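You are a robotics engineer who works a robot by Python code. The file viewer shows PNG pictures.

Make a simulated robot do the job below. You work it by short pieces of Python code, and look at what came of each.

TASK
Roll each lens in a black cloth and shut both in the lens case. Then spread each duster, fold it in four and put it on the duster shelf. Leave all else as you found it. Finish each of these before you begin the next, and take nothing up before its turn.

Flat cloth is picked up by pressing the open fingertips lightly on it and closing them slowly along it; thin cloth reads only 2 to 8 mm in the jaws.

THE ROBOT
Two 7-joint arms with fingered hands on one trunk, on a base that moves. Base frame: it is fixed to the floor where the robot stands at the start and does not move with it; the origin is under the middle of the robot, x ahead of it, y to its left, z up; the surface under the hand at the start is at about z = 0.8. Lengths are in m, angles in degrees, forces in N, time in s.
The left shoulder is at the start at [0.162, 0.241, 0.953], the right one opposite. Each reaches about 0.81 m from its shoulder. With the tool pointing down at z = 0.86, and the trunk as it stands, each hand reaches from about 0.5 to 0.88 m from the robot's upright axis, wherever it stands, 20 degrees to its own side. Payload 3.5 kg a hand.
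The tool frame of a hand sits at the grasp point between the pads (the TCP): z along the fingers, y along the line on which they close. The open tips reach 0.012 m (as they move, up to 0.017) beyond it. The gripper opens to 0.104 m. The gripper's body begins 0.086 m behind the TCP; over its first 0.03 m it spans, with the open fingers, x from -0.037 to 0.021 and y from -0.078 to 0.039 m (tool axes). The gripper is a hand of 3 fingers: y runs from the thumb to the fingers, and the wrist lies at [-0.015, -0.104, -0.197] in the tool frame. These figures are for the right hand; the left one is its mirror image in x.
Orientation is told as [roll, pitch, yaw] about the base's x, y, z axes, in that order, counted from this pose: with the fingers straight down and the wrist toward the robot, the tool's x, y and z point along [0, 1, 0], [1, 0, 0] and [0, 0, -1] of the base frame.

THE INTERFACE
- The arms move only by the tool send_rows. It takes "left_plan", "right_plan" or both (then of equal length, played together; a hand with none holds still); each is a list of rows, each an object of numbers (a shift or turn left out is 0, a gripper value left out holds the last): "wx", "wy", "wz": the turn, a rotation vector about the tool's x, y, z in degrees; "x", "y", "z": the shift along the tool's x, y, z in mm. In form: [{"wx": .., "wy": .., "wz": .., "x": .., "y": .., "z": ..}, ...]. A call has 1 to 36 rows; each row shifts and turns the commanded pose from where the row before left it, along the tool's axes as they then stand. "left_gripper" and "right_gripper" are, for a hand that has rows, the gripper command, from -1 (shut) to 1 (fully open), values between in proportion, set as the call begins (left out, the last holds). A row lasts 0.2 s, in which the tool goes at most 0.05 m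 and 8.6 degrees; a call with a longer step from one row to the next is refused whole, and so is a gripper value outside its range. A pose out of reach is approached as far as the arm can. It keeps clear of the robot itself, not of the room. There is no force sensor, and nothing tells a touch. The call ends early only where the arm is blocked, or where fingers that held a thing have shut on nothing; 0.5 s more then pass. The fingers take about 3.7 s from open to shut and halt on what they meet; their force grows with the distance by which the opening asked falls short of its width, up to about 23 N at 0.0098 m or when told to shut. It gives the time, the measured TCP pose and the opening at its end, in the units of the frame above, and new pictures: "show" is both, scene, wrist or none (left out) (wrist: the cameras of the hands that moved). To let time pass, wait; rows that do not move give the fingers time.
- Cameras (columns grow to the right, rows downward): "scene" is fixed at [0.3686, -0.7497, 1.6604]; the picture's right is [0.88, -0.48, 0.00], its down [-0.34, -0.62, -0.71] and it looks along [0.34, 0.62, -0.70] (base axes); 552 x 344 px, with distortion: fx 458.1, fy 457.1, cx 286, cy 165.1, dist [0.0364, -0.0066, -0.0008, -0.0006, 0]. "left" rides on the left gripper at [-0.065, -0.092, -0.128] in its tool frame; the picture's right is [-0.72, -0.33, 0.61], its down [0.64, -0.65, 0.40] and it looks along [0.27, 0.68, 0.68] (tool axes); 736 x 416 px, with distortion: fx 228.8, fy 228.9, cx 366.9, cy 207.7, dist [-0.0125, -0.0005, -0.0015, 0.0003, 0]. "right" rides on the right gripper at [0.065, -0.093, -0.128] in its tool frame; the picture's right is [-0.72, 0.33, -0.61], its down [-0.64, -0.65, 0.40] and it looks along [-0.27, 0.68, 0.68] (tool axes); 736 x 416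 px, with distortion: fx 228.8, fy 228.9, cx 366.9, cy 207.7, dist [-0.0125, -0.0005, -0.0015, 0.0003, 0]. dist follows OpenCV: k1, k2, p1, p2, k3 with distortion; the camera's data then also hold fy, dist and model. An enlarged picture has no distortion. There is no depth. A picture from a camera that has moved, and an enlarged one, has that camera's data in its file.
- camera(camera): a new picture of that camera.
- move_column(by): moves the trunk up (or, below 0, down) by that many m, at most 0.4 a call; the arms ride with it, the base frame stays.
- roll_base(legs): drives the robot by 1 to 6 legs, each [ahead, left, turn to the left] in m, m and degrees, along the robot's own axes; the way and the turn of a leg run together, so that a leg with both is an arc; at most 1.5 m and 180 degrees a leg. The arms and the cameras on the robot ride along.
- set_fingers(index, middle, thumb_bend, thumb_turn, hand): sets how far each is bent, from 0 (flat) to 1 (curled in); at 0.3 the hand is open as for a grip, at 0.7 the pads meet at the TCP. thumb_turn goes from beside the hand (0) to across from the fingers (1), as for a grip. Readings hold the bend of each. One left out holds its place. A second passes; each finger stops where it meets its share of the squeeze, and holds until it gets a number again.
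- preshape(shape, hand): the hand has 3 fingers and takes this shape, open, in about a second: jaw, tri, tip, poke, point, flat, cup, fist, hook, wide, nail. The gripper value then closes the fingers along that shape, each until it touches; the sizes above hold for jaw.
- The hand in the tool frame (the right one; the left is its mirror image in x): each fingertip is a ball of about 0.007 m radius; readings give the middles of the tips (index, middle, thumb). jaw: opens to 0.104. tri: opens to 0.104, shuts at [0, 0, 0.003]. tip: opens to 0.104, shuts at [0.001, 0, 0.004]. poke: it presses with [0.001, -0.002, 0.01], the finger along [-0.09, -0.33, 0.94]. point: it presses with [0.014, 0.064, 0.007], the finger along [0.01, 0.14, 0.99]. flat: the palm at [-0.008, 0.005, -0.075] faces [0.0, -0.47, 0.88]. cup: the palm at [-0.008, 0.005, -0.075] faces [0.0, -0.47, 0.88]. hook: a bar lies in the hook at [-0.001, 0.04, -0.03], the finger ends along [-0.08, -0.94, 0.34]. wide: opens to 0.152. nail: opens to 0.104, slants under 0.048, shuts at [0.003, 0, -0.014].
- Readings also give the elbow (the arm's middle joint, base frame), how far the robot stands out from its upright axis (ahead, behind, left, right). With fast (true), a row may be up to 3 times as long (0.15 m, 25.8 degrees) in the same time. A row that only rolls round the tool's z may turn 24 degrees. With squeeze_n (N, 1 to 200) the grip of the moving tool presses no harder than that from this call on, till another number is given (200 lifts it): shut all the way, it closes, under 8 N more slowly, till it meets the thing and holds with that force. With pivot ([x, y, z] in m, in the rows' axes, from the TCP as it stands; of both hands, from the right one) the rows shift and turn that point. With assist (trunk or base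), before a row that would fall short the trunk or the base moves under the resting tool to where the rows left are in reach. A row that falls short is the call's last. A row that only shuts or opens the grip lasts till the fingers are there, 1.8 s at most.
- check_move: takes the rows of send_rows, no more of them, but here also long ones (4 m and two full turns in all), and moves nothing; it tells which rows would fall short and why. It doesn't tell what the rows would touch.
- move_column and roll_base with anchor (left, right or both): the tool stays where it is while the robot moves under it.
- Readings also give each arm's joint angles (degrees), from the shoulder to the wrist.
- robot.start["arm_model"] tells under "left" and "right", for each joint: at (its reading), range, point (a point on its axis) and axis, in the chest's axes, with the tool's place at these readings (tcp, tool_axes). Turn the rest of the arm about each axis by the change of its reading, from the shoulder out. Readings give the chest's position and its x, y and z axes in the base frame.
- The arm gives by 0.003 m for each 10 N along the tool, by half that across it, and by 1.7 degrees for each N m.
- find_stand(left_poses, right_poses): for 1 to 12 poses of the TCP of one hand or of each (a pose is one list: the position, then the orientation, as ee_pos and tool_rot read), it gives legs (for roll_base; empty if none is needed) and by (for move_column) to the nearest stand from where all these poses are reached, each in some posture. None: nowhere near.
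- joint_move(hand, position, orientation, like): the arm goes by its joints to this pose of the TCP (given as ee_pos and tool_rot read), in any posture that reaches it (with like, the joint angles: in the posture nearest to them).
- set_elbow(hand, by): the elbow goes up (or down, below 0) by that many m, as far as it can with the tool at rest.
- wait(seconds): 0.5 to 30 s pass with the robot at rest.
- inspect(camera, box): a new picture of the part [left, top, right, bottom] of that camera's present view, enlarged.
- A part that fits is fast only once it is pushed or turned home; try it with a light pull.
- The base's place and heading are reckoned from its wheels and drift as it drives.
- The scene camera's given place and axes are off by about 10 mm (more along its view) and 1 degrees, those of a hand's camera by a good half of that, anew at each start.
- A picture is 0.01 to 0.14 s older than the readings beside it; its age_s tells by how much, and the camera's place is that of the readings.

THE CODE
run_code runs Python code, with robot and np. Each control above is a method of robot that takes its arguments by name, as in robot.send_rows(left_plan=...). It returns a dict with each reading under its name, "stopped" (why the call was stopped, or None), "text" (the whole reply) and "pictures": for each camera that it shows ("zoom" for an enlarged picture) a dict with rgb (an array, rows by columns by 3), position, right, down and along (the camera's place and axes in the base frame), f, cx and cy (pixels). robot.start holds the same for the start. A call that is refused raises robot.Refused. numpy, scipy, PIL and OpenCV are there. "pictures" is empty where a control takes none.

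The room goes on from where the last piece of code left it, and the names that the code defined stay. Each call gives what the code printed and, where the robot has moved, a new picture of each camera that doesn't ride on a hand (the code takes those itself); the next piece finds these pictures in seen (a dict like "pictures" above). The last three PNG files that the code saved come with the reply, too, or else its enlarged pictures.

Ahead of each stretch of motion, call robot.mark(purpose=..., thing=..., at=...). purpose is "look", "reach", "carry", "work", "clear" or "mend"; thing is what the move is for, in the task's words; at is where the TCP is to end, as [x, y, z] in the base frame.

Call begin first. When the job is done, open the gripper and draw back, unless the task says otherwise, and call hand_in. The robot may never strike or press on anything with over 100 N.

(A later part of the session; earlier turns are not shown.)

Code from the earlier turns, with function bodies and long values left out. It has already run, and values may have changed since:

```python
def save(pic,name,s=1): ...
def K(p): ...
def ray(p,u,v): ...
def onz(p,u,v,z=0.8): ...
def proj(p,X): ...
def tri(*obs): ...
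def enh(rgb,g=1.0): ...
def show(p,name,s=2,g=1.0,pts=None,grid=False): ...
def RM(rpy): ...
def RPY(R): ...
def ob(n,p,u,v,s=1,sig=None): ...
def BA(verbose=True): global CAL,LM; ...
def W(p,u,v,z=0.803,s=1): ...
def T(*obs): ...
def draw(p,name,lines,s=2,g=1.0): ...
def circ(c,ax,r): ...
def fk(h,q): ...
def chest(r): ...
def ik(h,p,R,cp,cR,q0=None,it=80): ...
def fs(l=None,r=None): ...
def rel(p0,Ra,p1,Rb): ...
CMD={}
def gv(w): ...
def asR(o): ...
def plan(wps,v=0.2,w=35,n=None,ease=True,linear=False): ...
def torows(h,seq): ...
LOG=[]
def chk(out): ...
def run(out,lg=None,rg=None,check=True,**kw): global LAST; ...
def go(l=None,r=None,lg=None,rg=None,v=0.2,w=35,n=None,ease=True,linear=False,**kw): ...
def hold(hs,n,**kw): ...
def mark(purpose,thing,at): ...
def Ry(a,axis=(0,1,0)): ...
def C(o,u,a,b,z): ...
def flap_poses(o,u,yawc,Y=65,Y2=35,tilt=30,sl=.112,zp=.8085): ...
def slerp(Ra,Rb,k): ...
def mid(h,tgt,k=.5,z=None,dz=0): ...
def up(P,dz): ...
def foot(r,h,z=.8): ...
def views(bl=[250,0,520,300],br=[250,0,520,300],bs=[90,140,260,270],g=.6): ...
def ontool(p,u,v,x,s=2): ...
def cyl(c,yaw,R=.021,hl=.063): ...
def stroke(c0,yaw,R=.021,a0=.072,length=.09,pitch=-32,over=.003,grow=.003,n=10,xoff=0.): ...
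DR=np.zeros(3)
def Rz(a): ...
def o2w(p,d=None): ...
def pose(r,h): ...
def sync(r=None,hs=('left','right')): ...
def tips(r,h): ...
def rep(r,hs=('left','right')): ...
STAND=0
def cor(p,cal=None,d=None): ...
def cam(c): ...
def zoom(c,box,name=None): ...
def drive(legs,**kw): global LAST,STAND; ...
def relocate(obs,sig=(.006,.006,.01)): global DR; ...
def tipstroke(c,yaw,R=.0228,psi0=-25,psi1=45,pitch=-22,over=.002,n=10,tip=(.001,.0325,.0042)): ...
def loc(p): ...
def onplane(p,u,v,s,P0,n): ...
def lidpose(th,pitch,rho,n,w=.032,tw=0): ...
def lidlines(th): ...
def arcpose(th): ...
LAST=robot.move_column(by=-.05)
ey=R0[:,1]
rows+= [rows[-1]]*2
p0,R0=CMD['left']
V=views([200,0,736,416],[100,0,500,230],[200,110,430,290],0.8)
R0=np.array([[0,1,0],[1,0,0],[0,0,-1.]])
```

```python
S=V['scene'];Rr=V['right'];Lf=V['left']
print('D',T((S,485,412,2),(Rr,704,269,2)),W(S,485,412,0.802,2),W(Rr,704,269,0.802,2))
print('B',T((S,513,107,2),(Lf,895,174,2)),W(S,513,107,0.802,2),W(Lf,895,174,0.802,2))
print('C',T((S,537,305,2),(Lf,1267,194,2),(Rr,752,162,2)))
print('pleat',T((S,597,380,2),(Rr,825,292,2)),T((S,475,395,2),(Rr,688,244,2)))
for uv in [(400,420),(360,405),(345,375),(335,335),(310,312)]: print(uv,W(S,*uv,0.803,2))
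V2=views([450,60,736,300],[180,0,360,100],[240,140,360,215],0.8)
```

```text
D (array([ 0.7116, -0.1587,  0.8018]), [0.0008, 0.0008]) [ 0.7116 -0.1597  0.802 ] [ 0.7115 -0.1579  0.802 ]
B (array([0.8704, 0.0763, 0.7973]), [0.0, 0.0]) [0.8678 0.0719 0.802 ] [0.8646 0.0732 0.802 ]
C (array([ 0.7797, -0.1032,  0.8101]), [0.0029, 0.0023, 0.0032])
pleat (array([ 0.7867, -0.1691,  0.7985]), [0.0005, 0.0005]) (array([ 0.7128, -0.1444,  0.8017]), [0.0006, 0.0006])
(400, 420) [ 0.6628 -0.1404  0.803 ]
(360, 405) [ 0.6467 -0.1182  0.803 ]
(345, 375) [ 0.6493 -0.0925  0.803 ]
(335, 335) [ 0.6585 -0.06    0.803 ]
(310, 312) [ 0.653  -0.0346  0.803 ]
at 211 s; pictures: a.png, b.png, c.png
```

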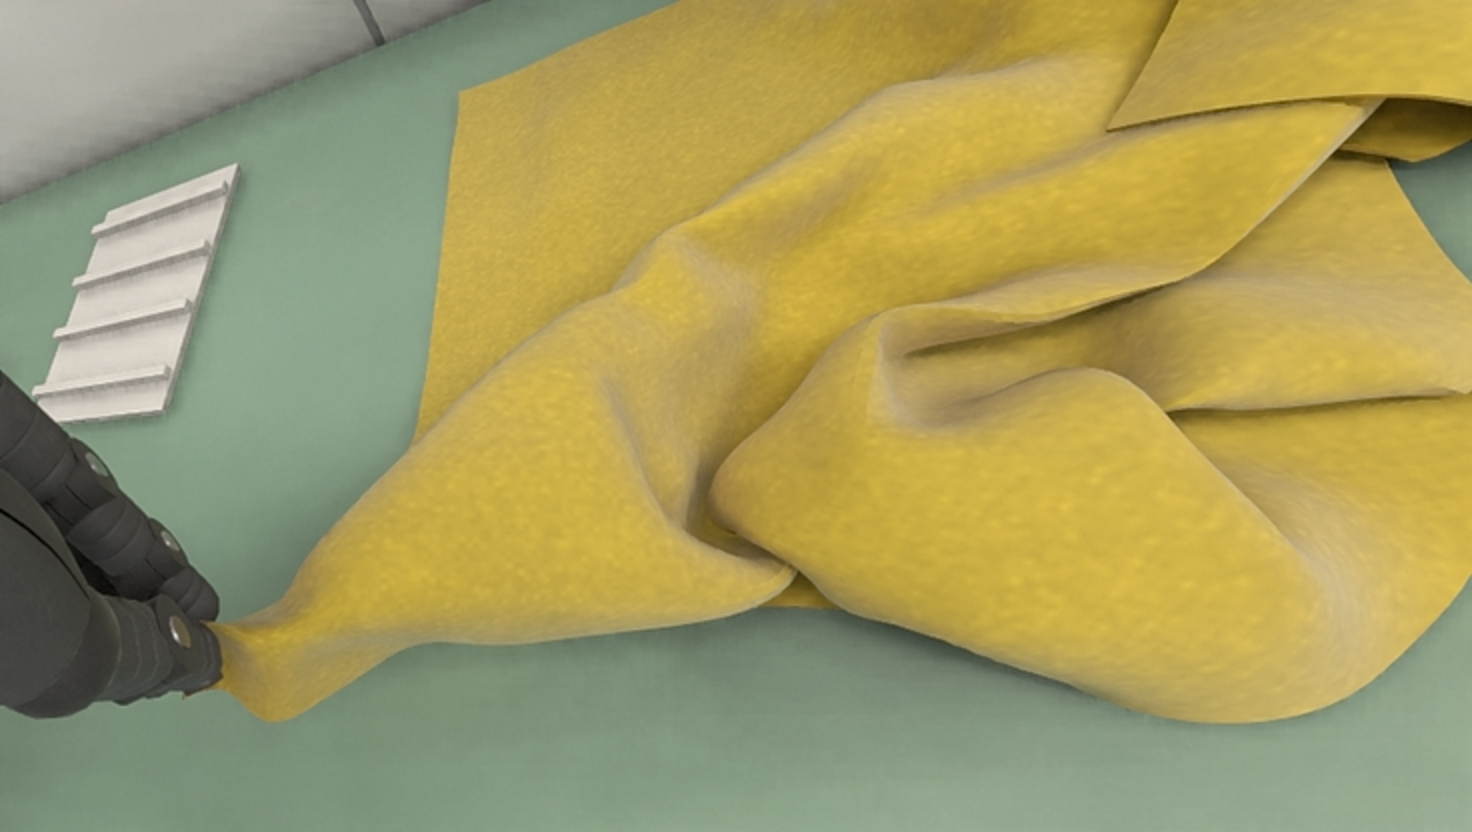

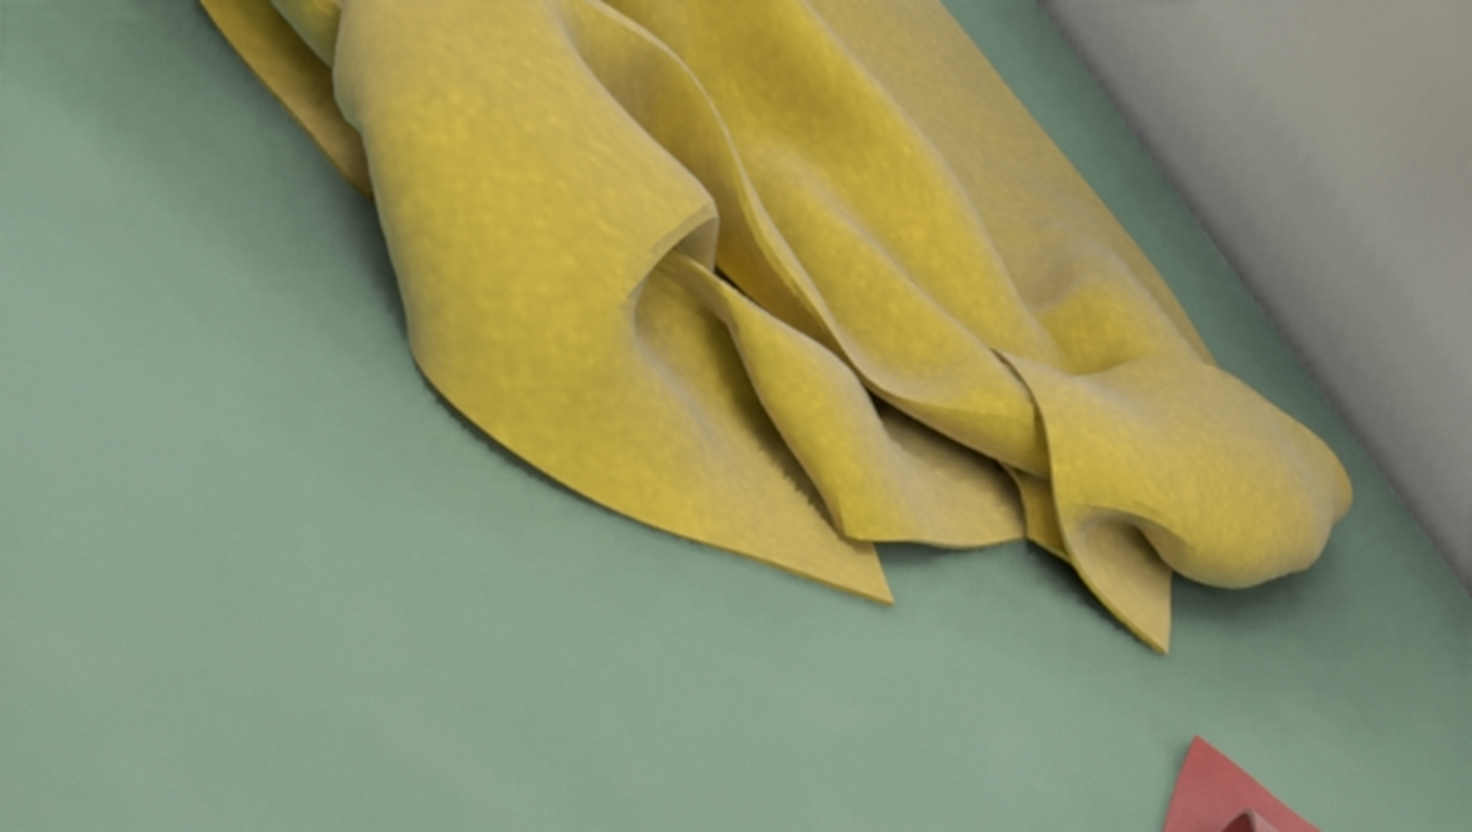

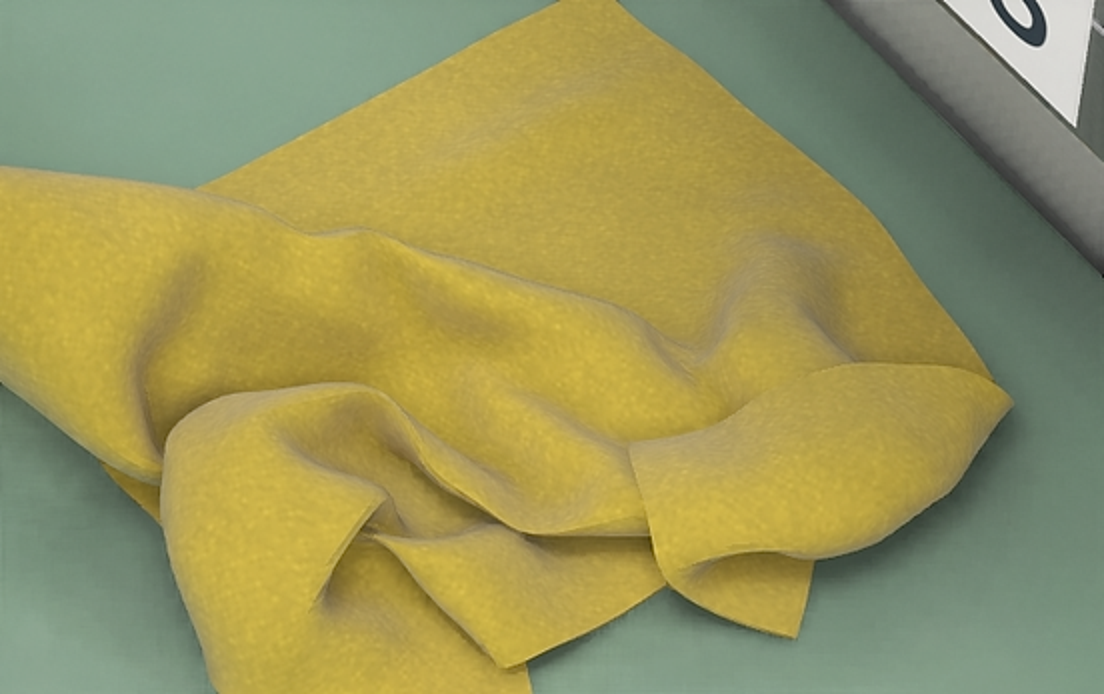

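```python
def fp(p,R,h,op,z=0.803):
    s=1 if h=='right' else -1;L=[]
    for x,y in [(0.006*s,op/2+0.007),(-0.011*s,op/2+0.007),(0,-op/2-0.007)]:
        c=np.array(p)+R[:,0]*x+R[:,1]*y
        L.append([[c[0]+0.007*np.cos(a),c[1]+0.007*np.sin(a),z] for a in np.linspace(0,2*np.pi,17)])
    return L
print(DR, STAND)
Zs=zoom('scene',[272,185,332,222]);Zr=zoom('right',[225,15,315,85])
show(Zs,'a.png',2,0.8);show(Zr,'b.png',2,0.8)
```

```text
[ 0.0007 -0.0039  0.0095] 4
at 211 s; pictures: a.png, b.png
```

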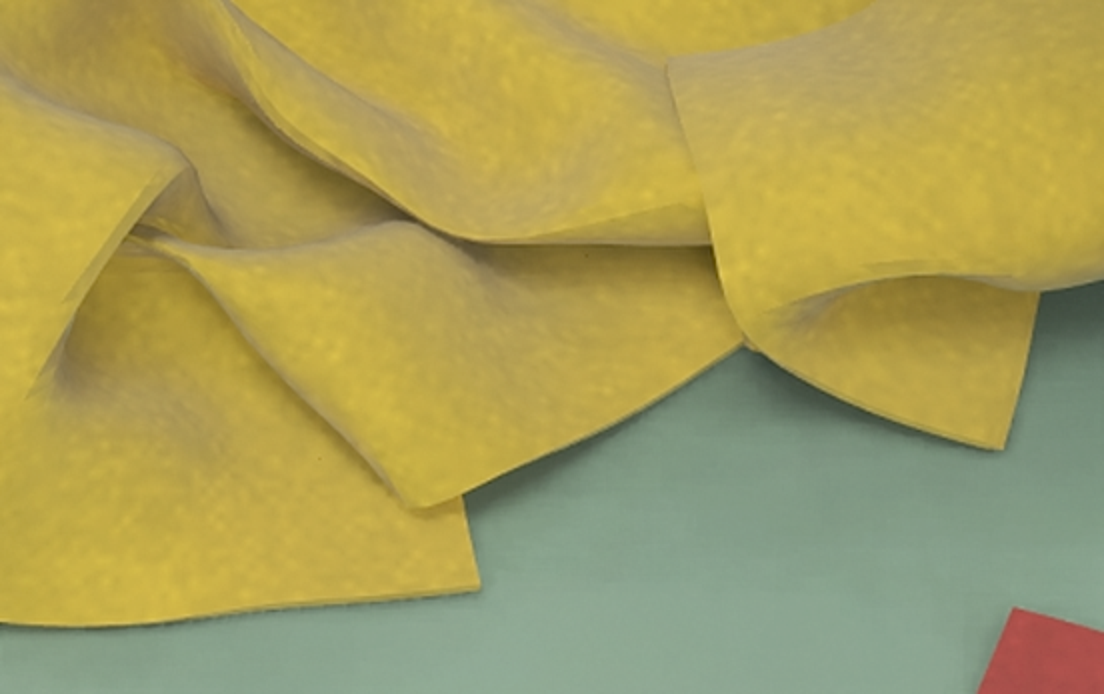

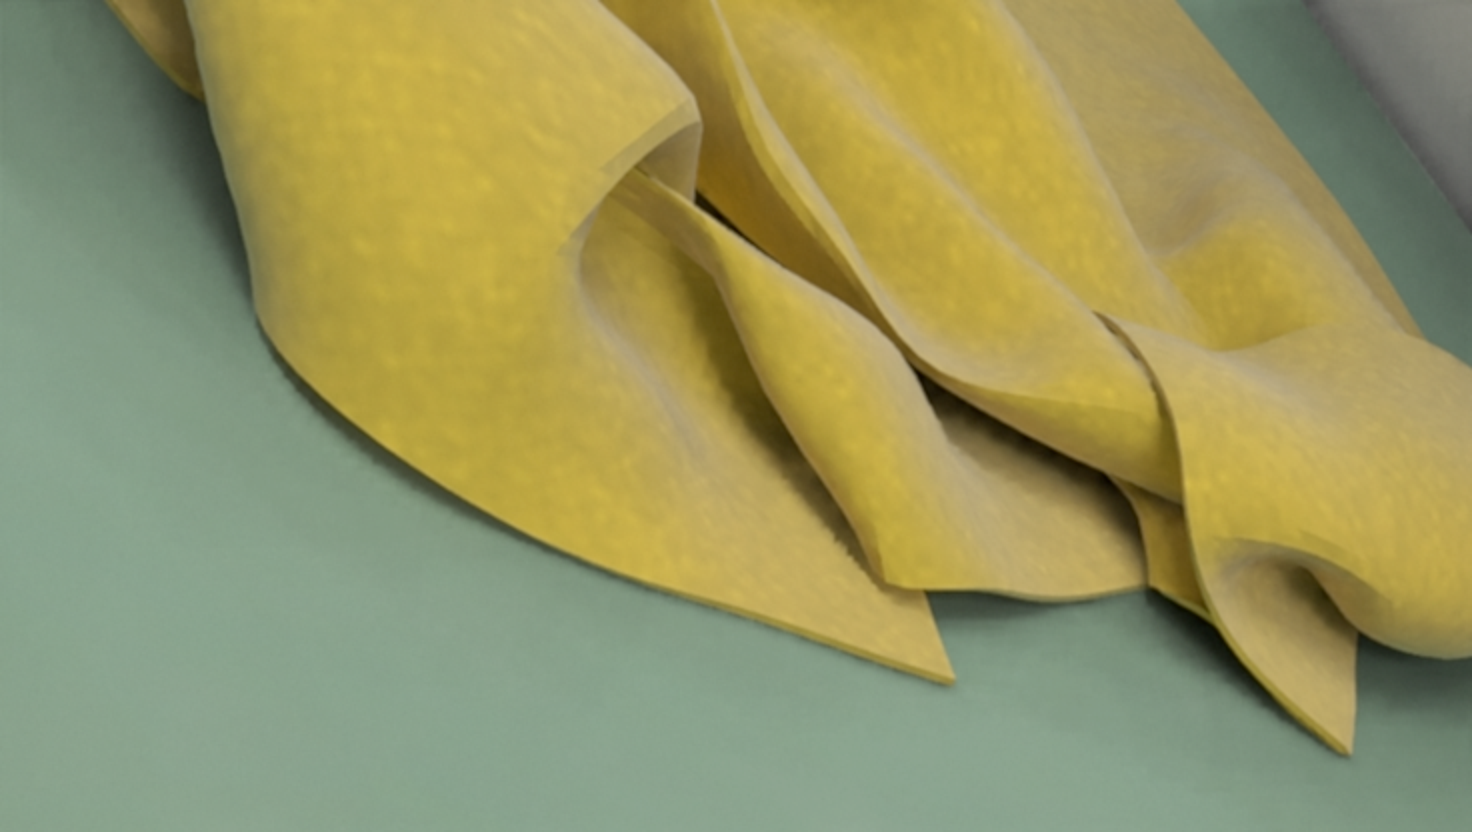

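```python
def w2o(p): return Rz(DR[2]).T@(np.array(p,float)-[DR[0],DR[1],0])
D=T((Zs,481,590,2),(Zr,955,684,2));print(D)
for uv in [(240,608),(100,625),(0,622),(460,495),(420,508),(300,395),(60,370)]: print(uv,W(Zs,*uv,0.802,2))
RD=RM([0,0,-27]);pDw=np.array([0.6815,-0.1375,0.8106])
L=fp(pDw,RD,'right',0.022)
draw(Zs,'a.png',L,2,0.8);draw(Zr,'b.png',L,2,0.8)
pD=w2o(pDw)
out=plan({'right':[([0.60,-0.26,0.89],[0,0,-8]),(pD+[-0.004,-0.008,0.04],RD),(pD+[0,0,0.028],RD)],'left':[([0.60,0.042,0.90],[0,0,15]),([0.60,0.043,0.90],[0,0,-8]),([0.60,0.043,0.90],[0,0,-10])]})
print(len(out['right']),chk(out))
```

```text
(array([ 0.7146, -0.1576,  0.7987]), [0.0006, 0.0006])
(240, 608) [ 0.685  -0.1479  0.802 ]
(100, 625) [ 0.668  -0.1416  0.802 ]
(0, 622) [ 0.6571 -0.1349  0.802 ]
(460, 495) [ 0.7187 -0.1457  0.802 ]
(420, 508) [ 0.7131 -0.145   0.802 ]
(300, 395) [ 0.7087 -0.121   0.802 ]
(60, 370) [ 0.6832 -0.1019  0.802 ]
11 ['every row is in reach']
at 211 s; pictures: scene, a.png, b.png
```

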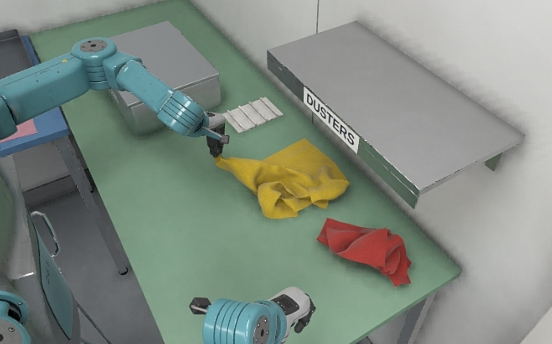

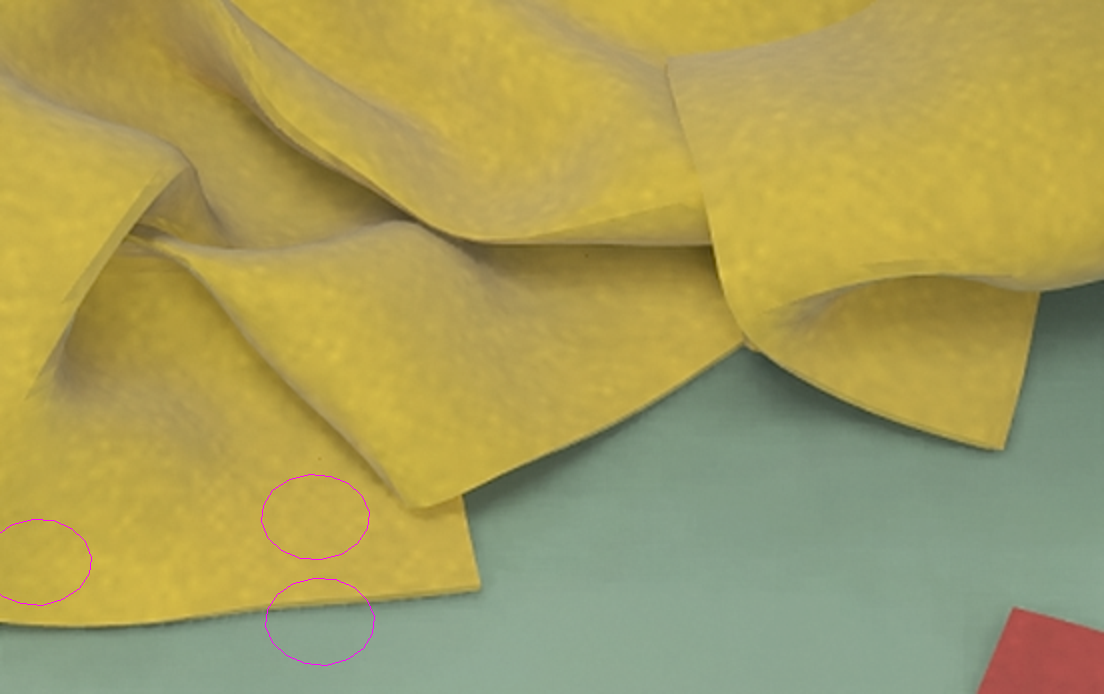

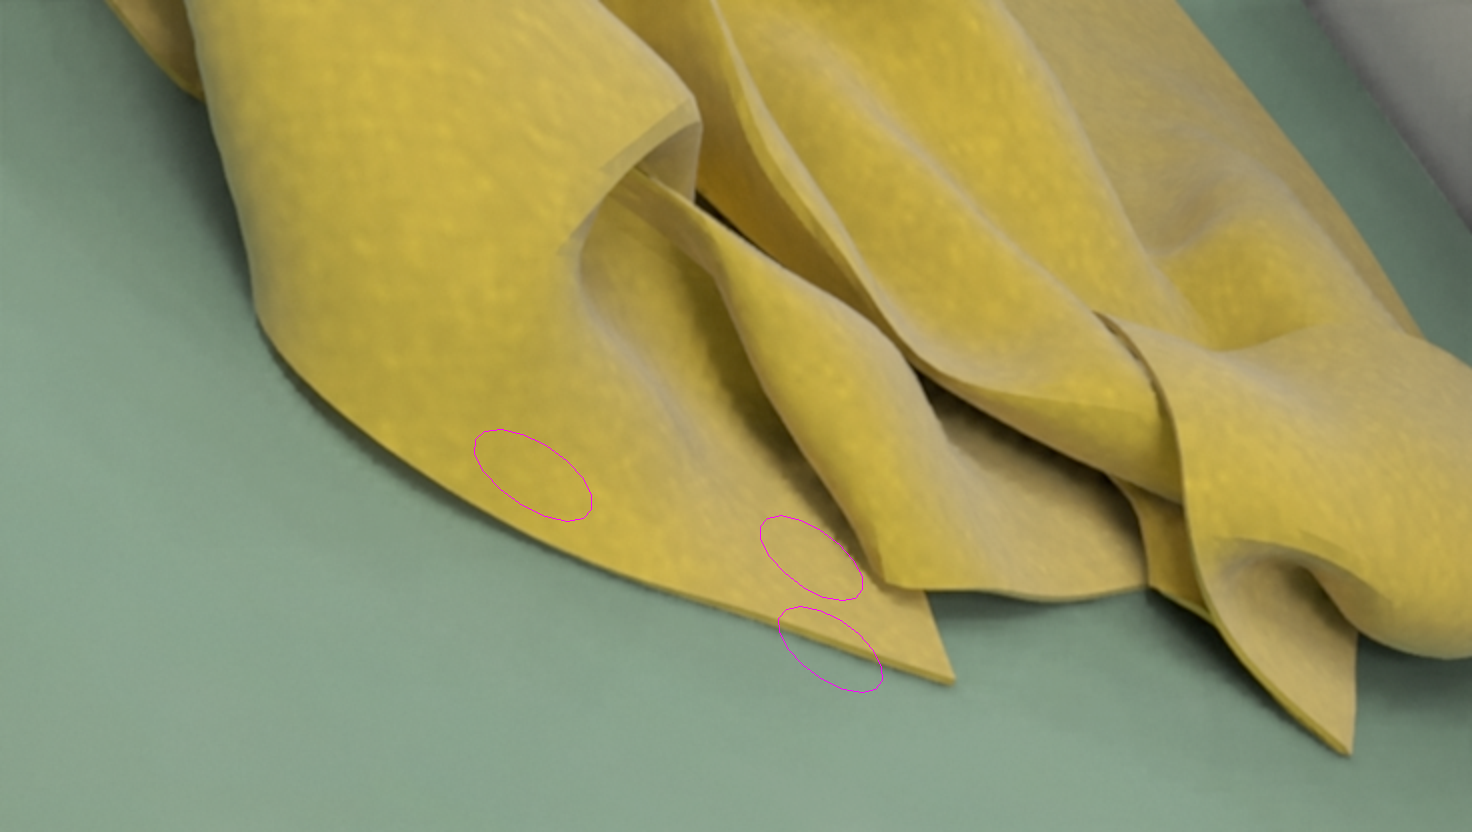

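```python
mark('reach','yellow duster',pD)
run(out)
V=views([400,30,736,300],[250,100,480,330],[240,140,360,215],0.8)
draw(V['right'],'b.png',fp(pDw,RD,'right',0.022),2,0.8)
```

```text
right [ 0.6802 -0.1404  0.837 ] [ -0.1   0.  -27.1] err [ 0.7 -0.3 -1.6] [-0.1  0.  -0.1] w 0.0217 tips [[0.0063, 0.0173, 0.0044], [-0.0112, 0.0176, 0.0043], [0.0, -0.0185, 0.0025]] q [91.2, 1.7, -87.1, 68.6, -138.3, 91.1, -85.7]
left [0.6011 0.0436 0.8999] [-0.1  0.1 -9.9] err [ 1.1  0.6 -0.1] [-0.1  0.1  0.1] w 0.0 tips [[-0.004, 0.0047, 0.0049], [0.0109, -0.0039, 0.002], [0.0007, -0.0051, 0.0029]] q [101.2, 49.4, -90.2, 116.2, 56.5, -70.2, 62.7]
t 213.7 stopped None chest [0.1268, -0.1288, 1.1107] base [0.048, -0.1321, -0.6]
at 214 s; pictures: scene, a.png, c.png, b.png
```

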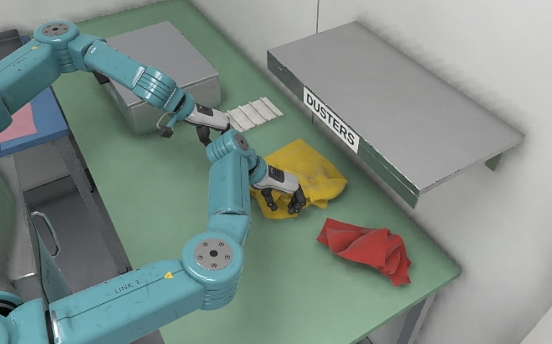

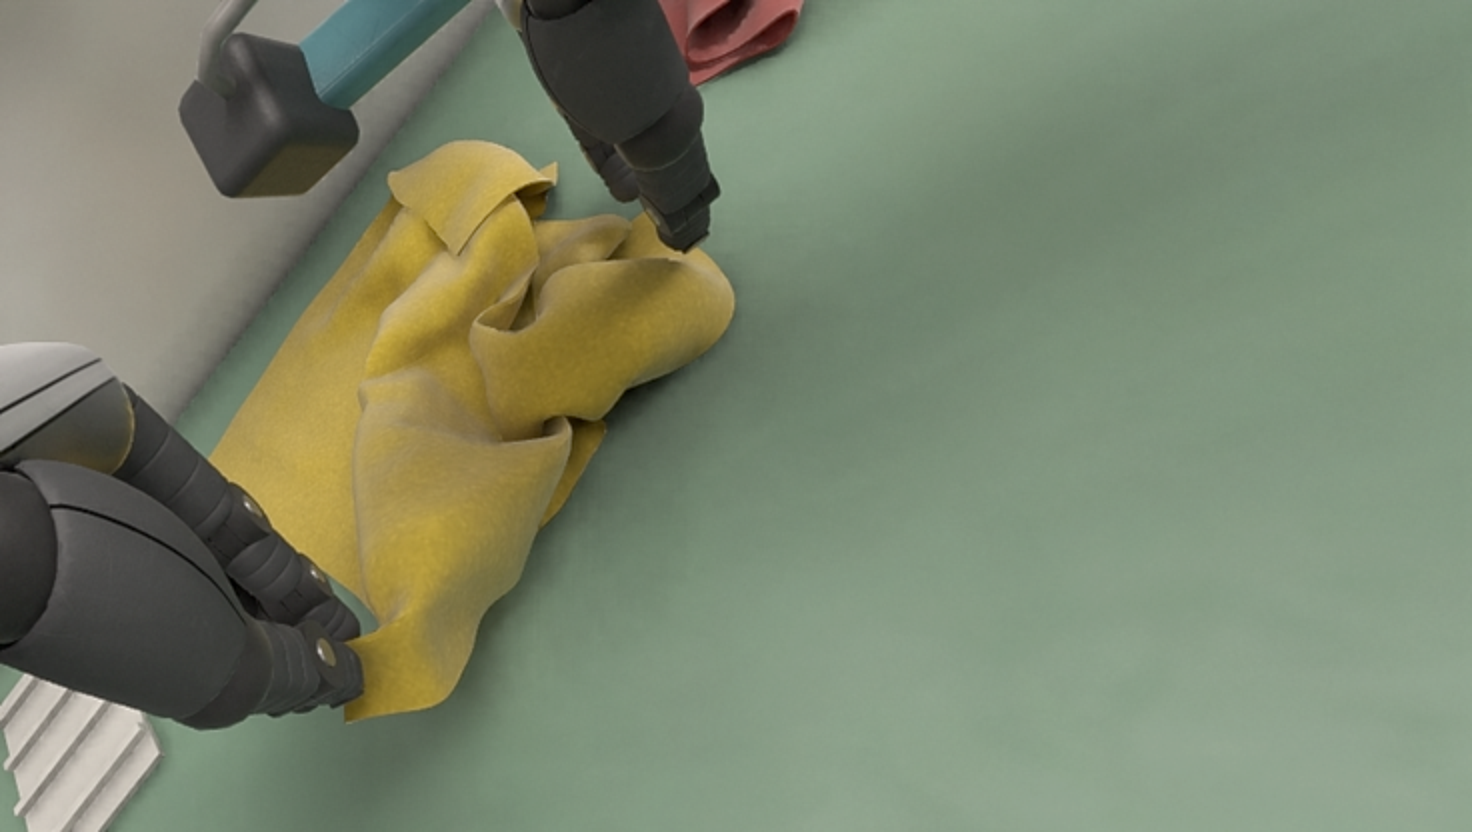

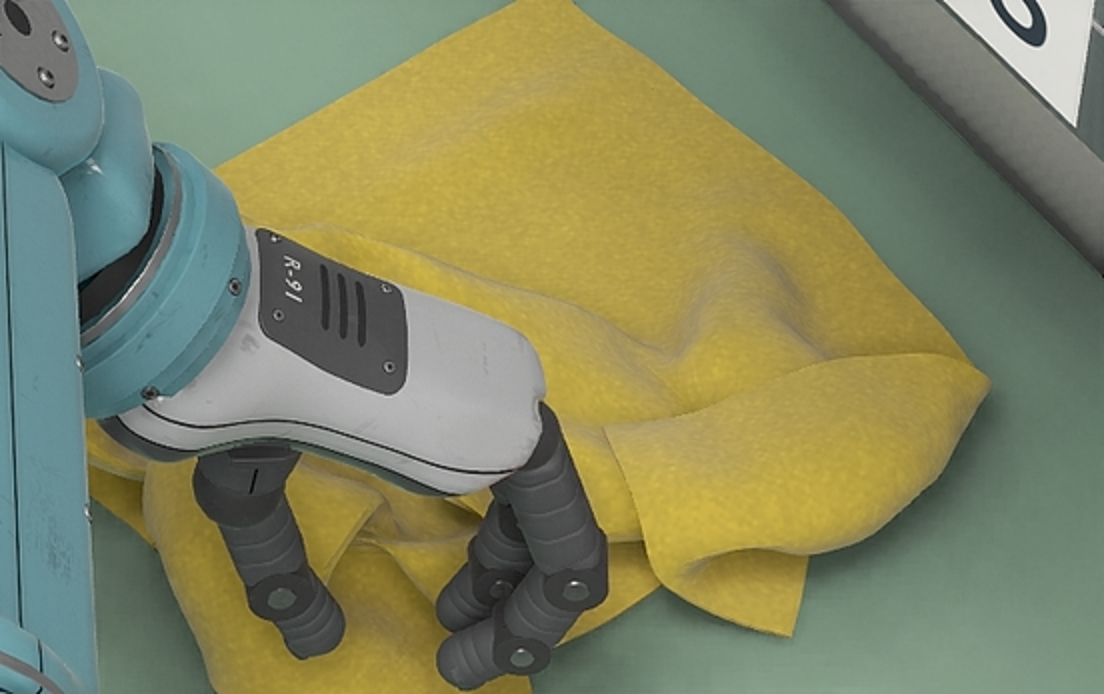

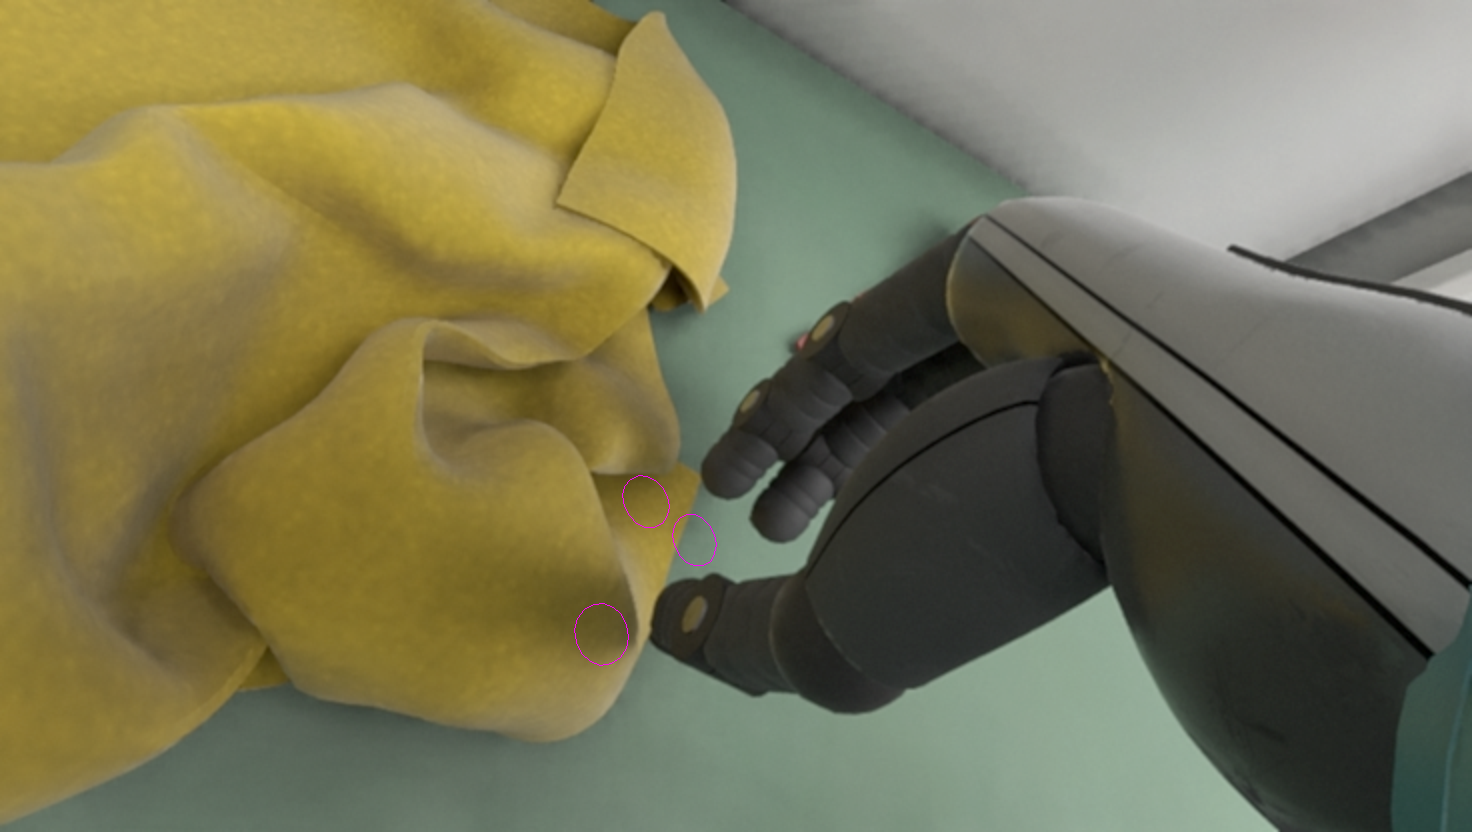

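```python
ey=RD[:,1]
pD2=pD+ey*0.002+np.array([0,0,0.0006])
mark('reach','yellow duster',pD2+ey*0.008)
go(r=[(pD2,RD)],n=4)
V=views(None,[250,100,480,330],[260,160,350,220],0.8)
```

```text
right [ 0.6813 -0.1406  0.8124] [  0.    0.  -27.1] err [-0.   0.3  1.2] [ 0.   0.  -0.1] w 0.022 tips [[0.0063, 0.0173, 0.0044], [-0.0112, 0.0176, 0.0043], [0.0, -0.0185, 0.0025]] q [89.1, 1.2, -88.7, 66.6, -139.7, 88.3, -85.0]
t 214.7 stopped None chest [0.1262, -0.1287, 1.1109] base [0.048, -0.1321, -0.6]
at 215 s; pictures: scene, b.png, c.png
```

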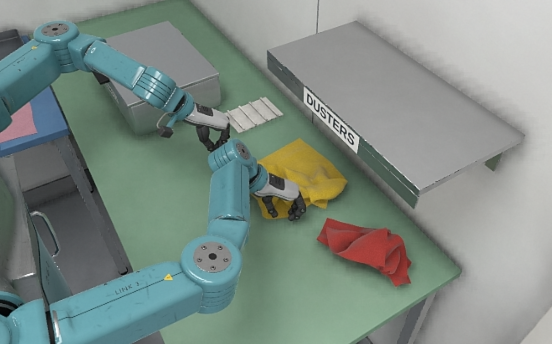

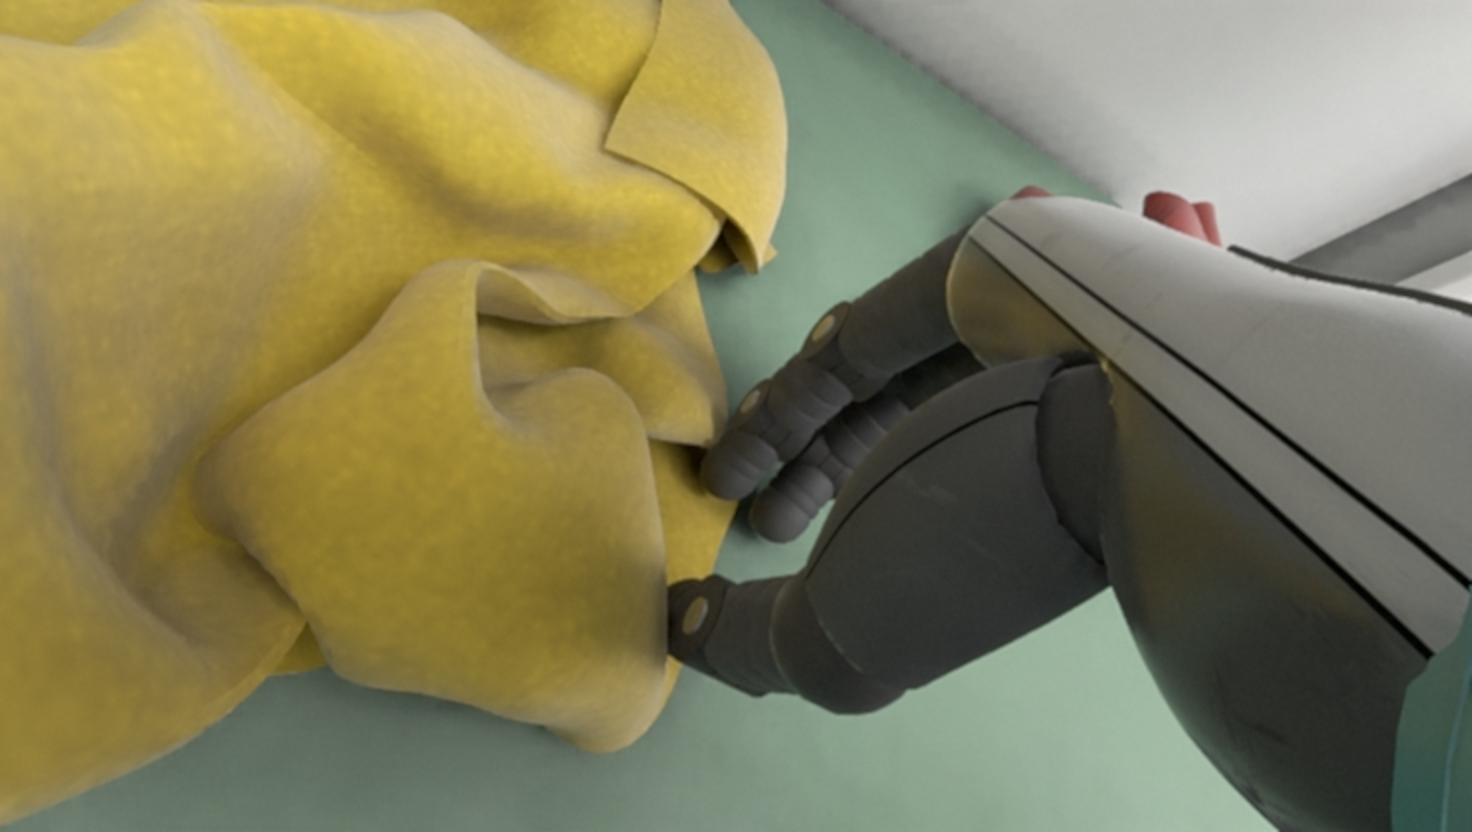

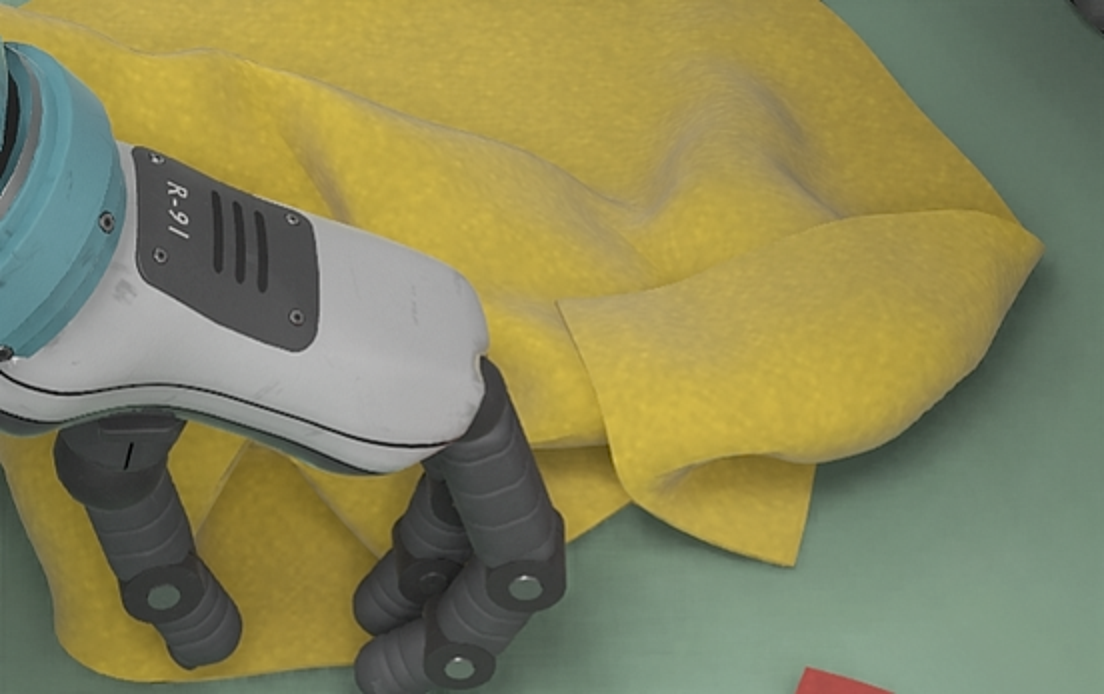

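```python
def pinch(hs,sh=0.007,n=5,dz=0.0006,sq=16,extra=2):
    out={}
    for h in hs:
        p,R=CMD[h];e=R[:,1].copy();e[2]=0;e/=np.linalg.norm(e)
        s=sh[h] if isinstance(sh,dict) else sh
        rows=[(p+e*s*k/n+np.array([0,0,dz*k/n]),R) for k in range(1,n+1)]
        out[h]=rows+[rows[-1]]*extra
    return run(out,lg=-1 if 'left' in hs else None,rg=-1 if 'right' in hs else None,squeeze_n=sq)
pinch(['right'],0.007,dz=0.0)
pr=CMD['right'][0]
mark('work','yellow duster',[0.62,-0.16,0.95])
go(r=[(pr+[-0.008,-0.006,0.022],RD),([0.62,-0.16,0.95],[0,0,-25])],l=[([0.601,0.048,0.905],[0,0,-10]),([0.62,0.09,0.95],[0,0,-10])],v=0.14)
V=views([250,0,736,416],[0,0,486,416],[190,90,400,250],0.8)
```

```text
right [ 0.6873 -0.1435  0.8118] [  0.1   0.  -27.1] err [-0.2  0.7  0.6] [ 0.1 -0.  -0.1] w 0.0 tips [[0.005, 0.0008, 0.0034], [-0.0108, 0.0002, 0.0029], [-0.0019, -0.0048, 0.0022]] q [89.2, 1.2, -88.6, 65.1, -139.5, 87.2, -85.9]
t 216.4 stopped None chest [0.1265, -0.1286, 1.1107] base [0.048, -0.1321, -0.6]
left [0.621  0.0905 0.9494] [-0.1  0.2 -9.8] err [ 1.   0.5 -0.6] [-0.1  0.2  0.2] w 0.0 tips [[-0.004, 0.0047, 0.0049], [0.0109, -0.0039, 0.002], [0.0007, -0.0051, 0.0029]] q [105.9, 54.5, -86.5, 111.0, 66.5, -70.2, 50.5]
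right [ 0.6203 -0.1604  0.9484] [  0.1  -0.1 -25.3] err [ 0.3 -0.4 -1.6] [ 0.  -0.1 -0.3] w 0.0 tips [[0.0061, 0.0033, 0.004], [-0.0111, 0.0029, 0.0031], [-0.002, -0.0055, 0.0022]] q [107.9, 11.2, -89.3, 92.3, -120.7, 101.1, -77.4]
t 218.5 stopped None chest [0.1269, -0.1287, 1.1108] base [0.048, -0.1321, -0.6]
at 218 s; pictures: scene, a.png, b.png, c.png
```

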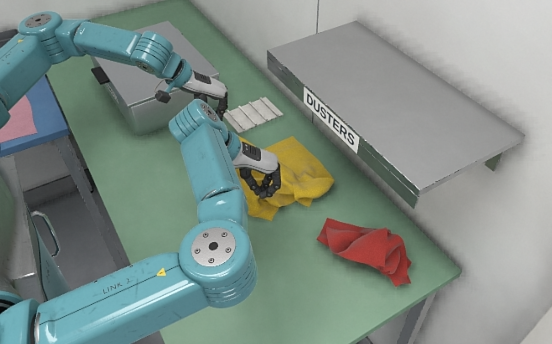

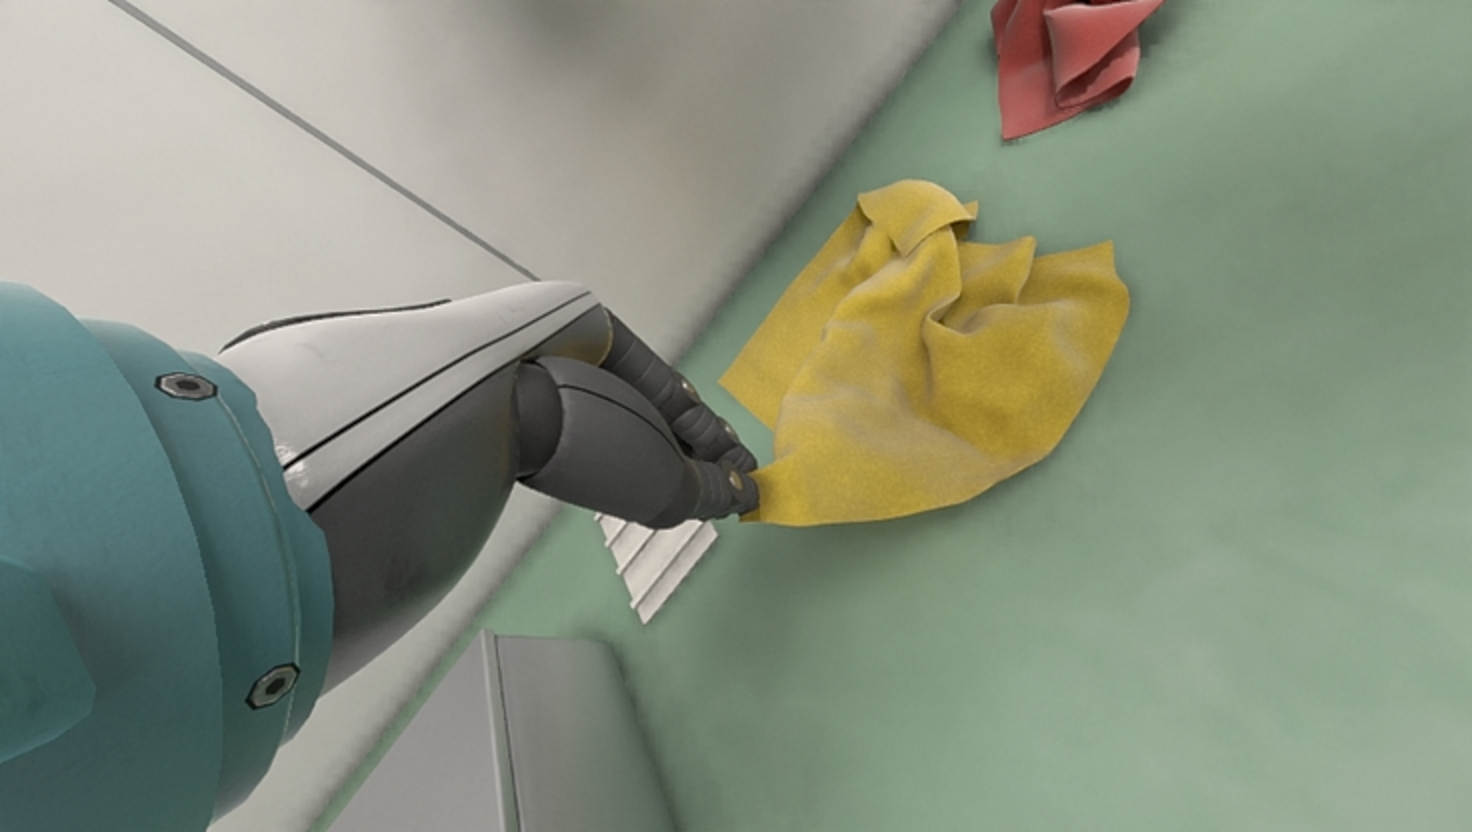

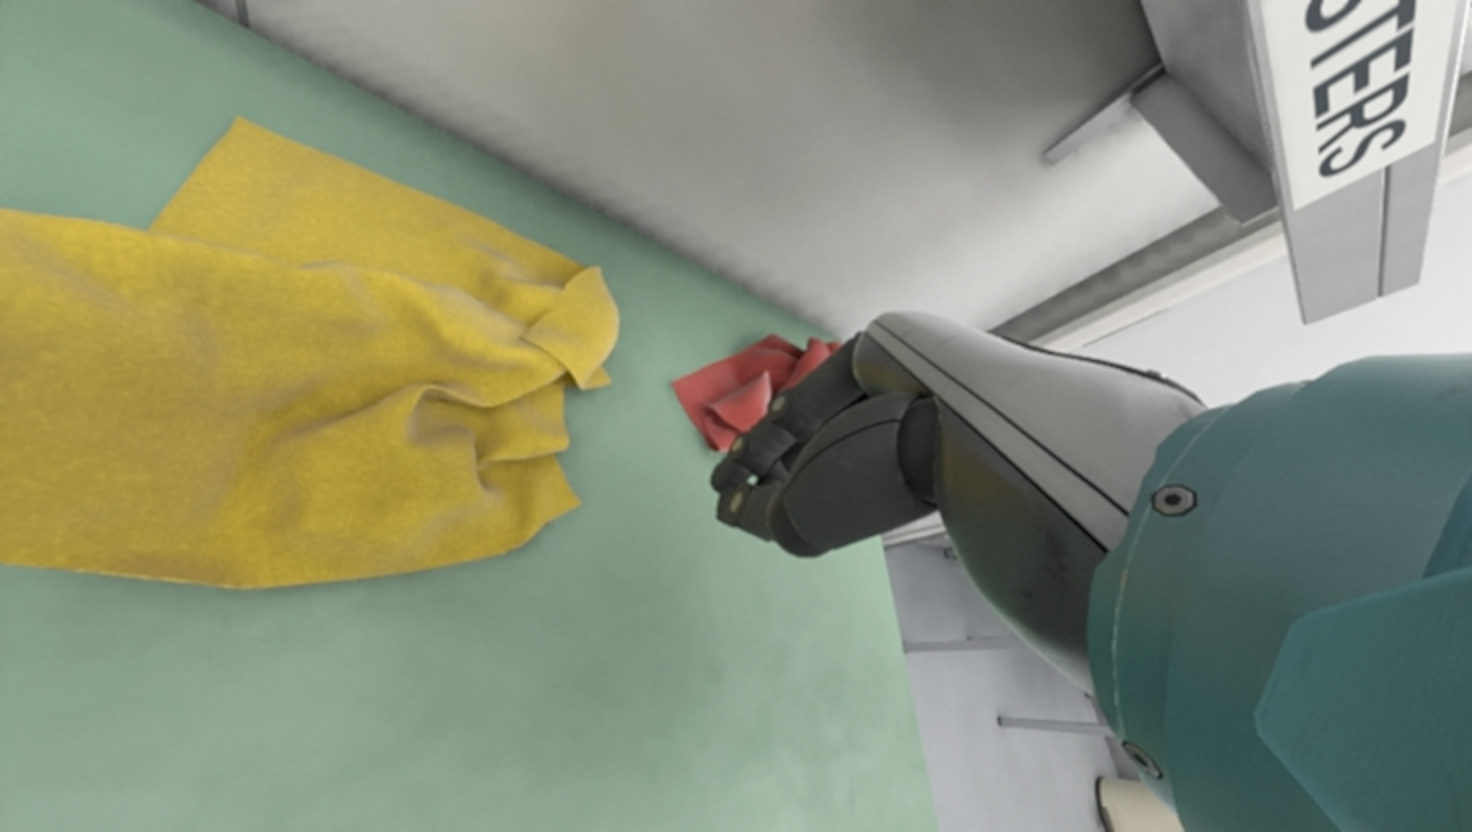

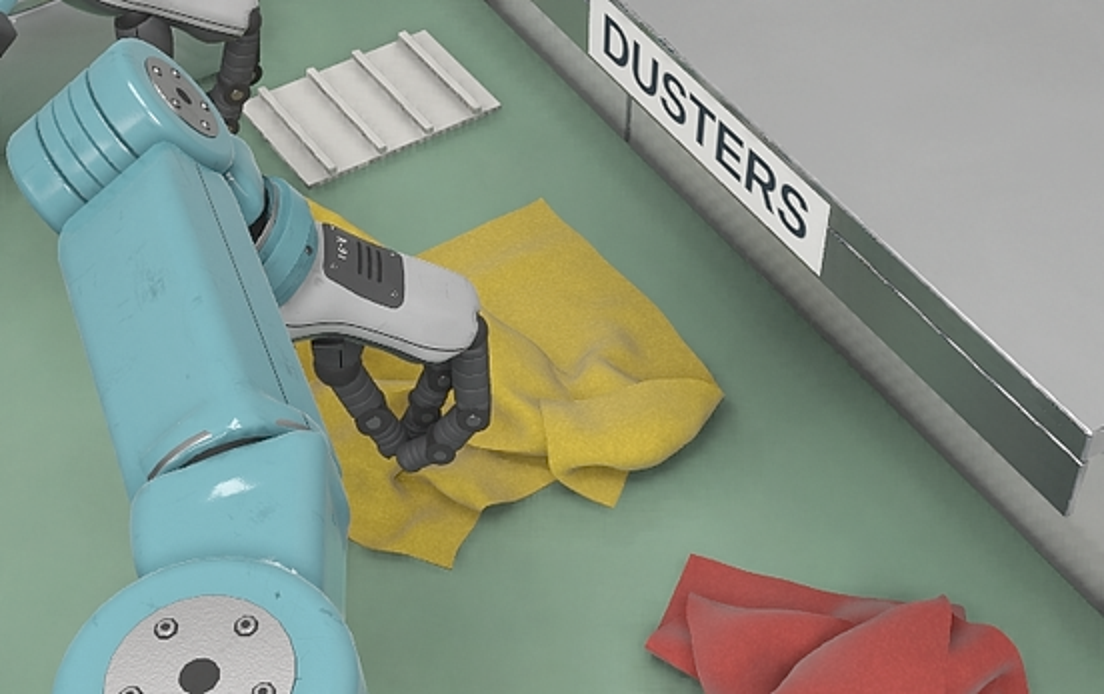

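```python
Zs=zoom('scene',[250,175,320,225]);Zr=zoom('right',[210,190,320,300]);Zl=zoom('left',[490,100,590,190])
show(Zs,'c.png',2,0.8);show(Zr,'b.png',2,0.8);show(Zl,'a.png',2,0.8)
print(T((V['scene'],452,568,2),(V['right'],581,503,2),(V['left'],1112,241,2)))
for l in LOG[-7:]: print(l['time_s'],l['right_fingertips'],l.get('right_finger bends'),l['right_gripper_width'])
print([k for k in LAST.keys()])
```

```text
(array([ 0.6522, -0.1406,  0.8001]), [0.0014, 0.0009, 0.0005])
206.5 [[0.0063, 0.0173, 0.0044], [-0.0112, 0.0176, 0.0043], [0.0, -0.0185, 0.0025]] None 0.0217
208.3 [[0.0063, 0.0173, 0.0044], [-0.0112, 0.0176, 0.0043], [0.0, -0.0185, 0.0025]] None 0.0217
211.1 [[0.0063, 0.0173, 0.0044], [-0.0112, 0.0176, 0.0043], [0.0, -0.0185, 0.0025]] None 0.0217
213.7 [[0.0063, 0.0173, 0.0044], [-0.0112, 0.0176, 0.0043], [0.0, -0.0185, 0.0025]] None 0.0217
214.7 [[0.0063, 0.0173, 0.0044], [-0.0112, 0.0176, 0.0043], [0.0, -0.0185, 0.0025]] None 0.022
216.4 [[0.005, 0.0008, 0.0034], [-0.0108, 0.0002, 0.0029], [-0.0019, -0.0048, 0.0022]] None 0.0
218.5 [[0.0061, 0.0033, 0.004], [-0.0111, 0.0029, 0.0031], [-0.002, -0.0055, 0.0022]] None 0.0
['stopped', 'text', 'time_s', 'left_ee_pos', 'left_tool_rot', 'left_gripper_width', 'left_shape', 'left_bend', 'left_fingertips', 'left_joint angles', 'left_elbow', 'right_ee_pos', 'right_tool_rot', 'right_gripper_width', 'right_shape', 'right_bend', 'right_fingertips', 'right_joint angles', 'right_elbow', "left joints allow a turn about the tool's z of", "right joints allow a turn about the tool's z of", 'trunk travel left (down, up)', 'robot x, y, heading', 'stands out', 'chest position', 'chest axes', 'pictures']
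at 218 s; pictures: c.png, b.png, a.png
```

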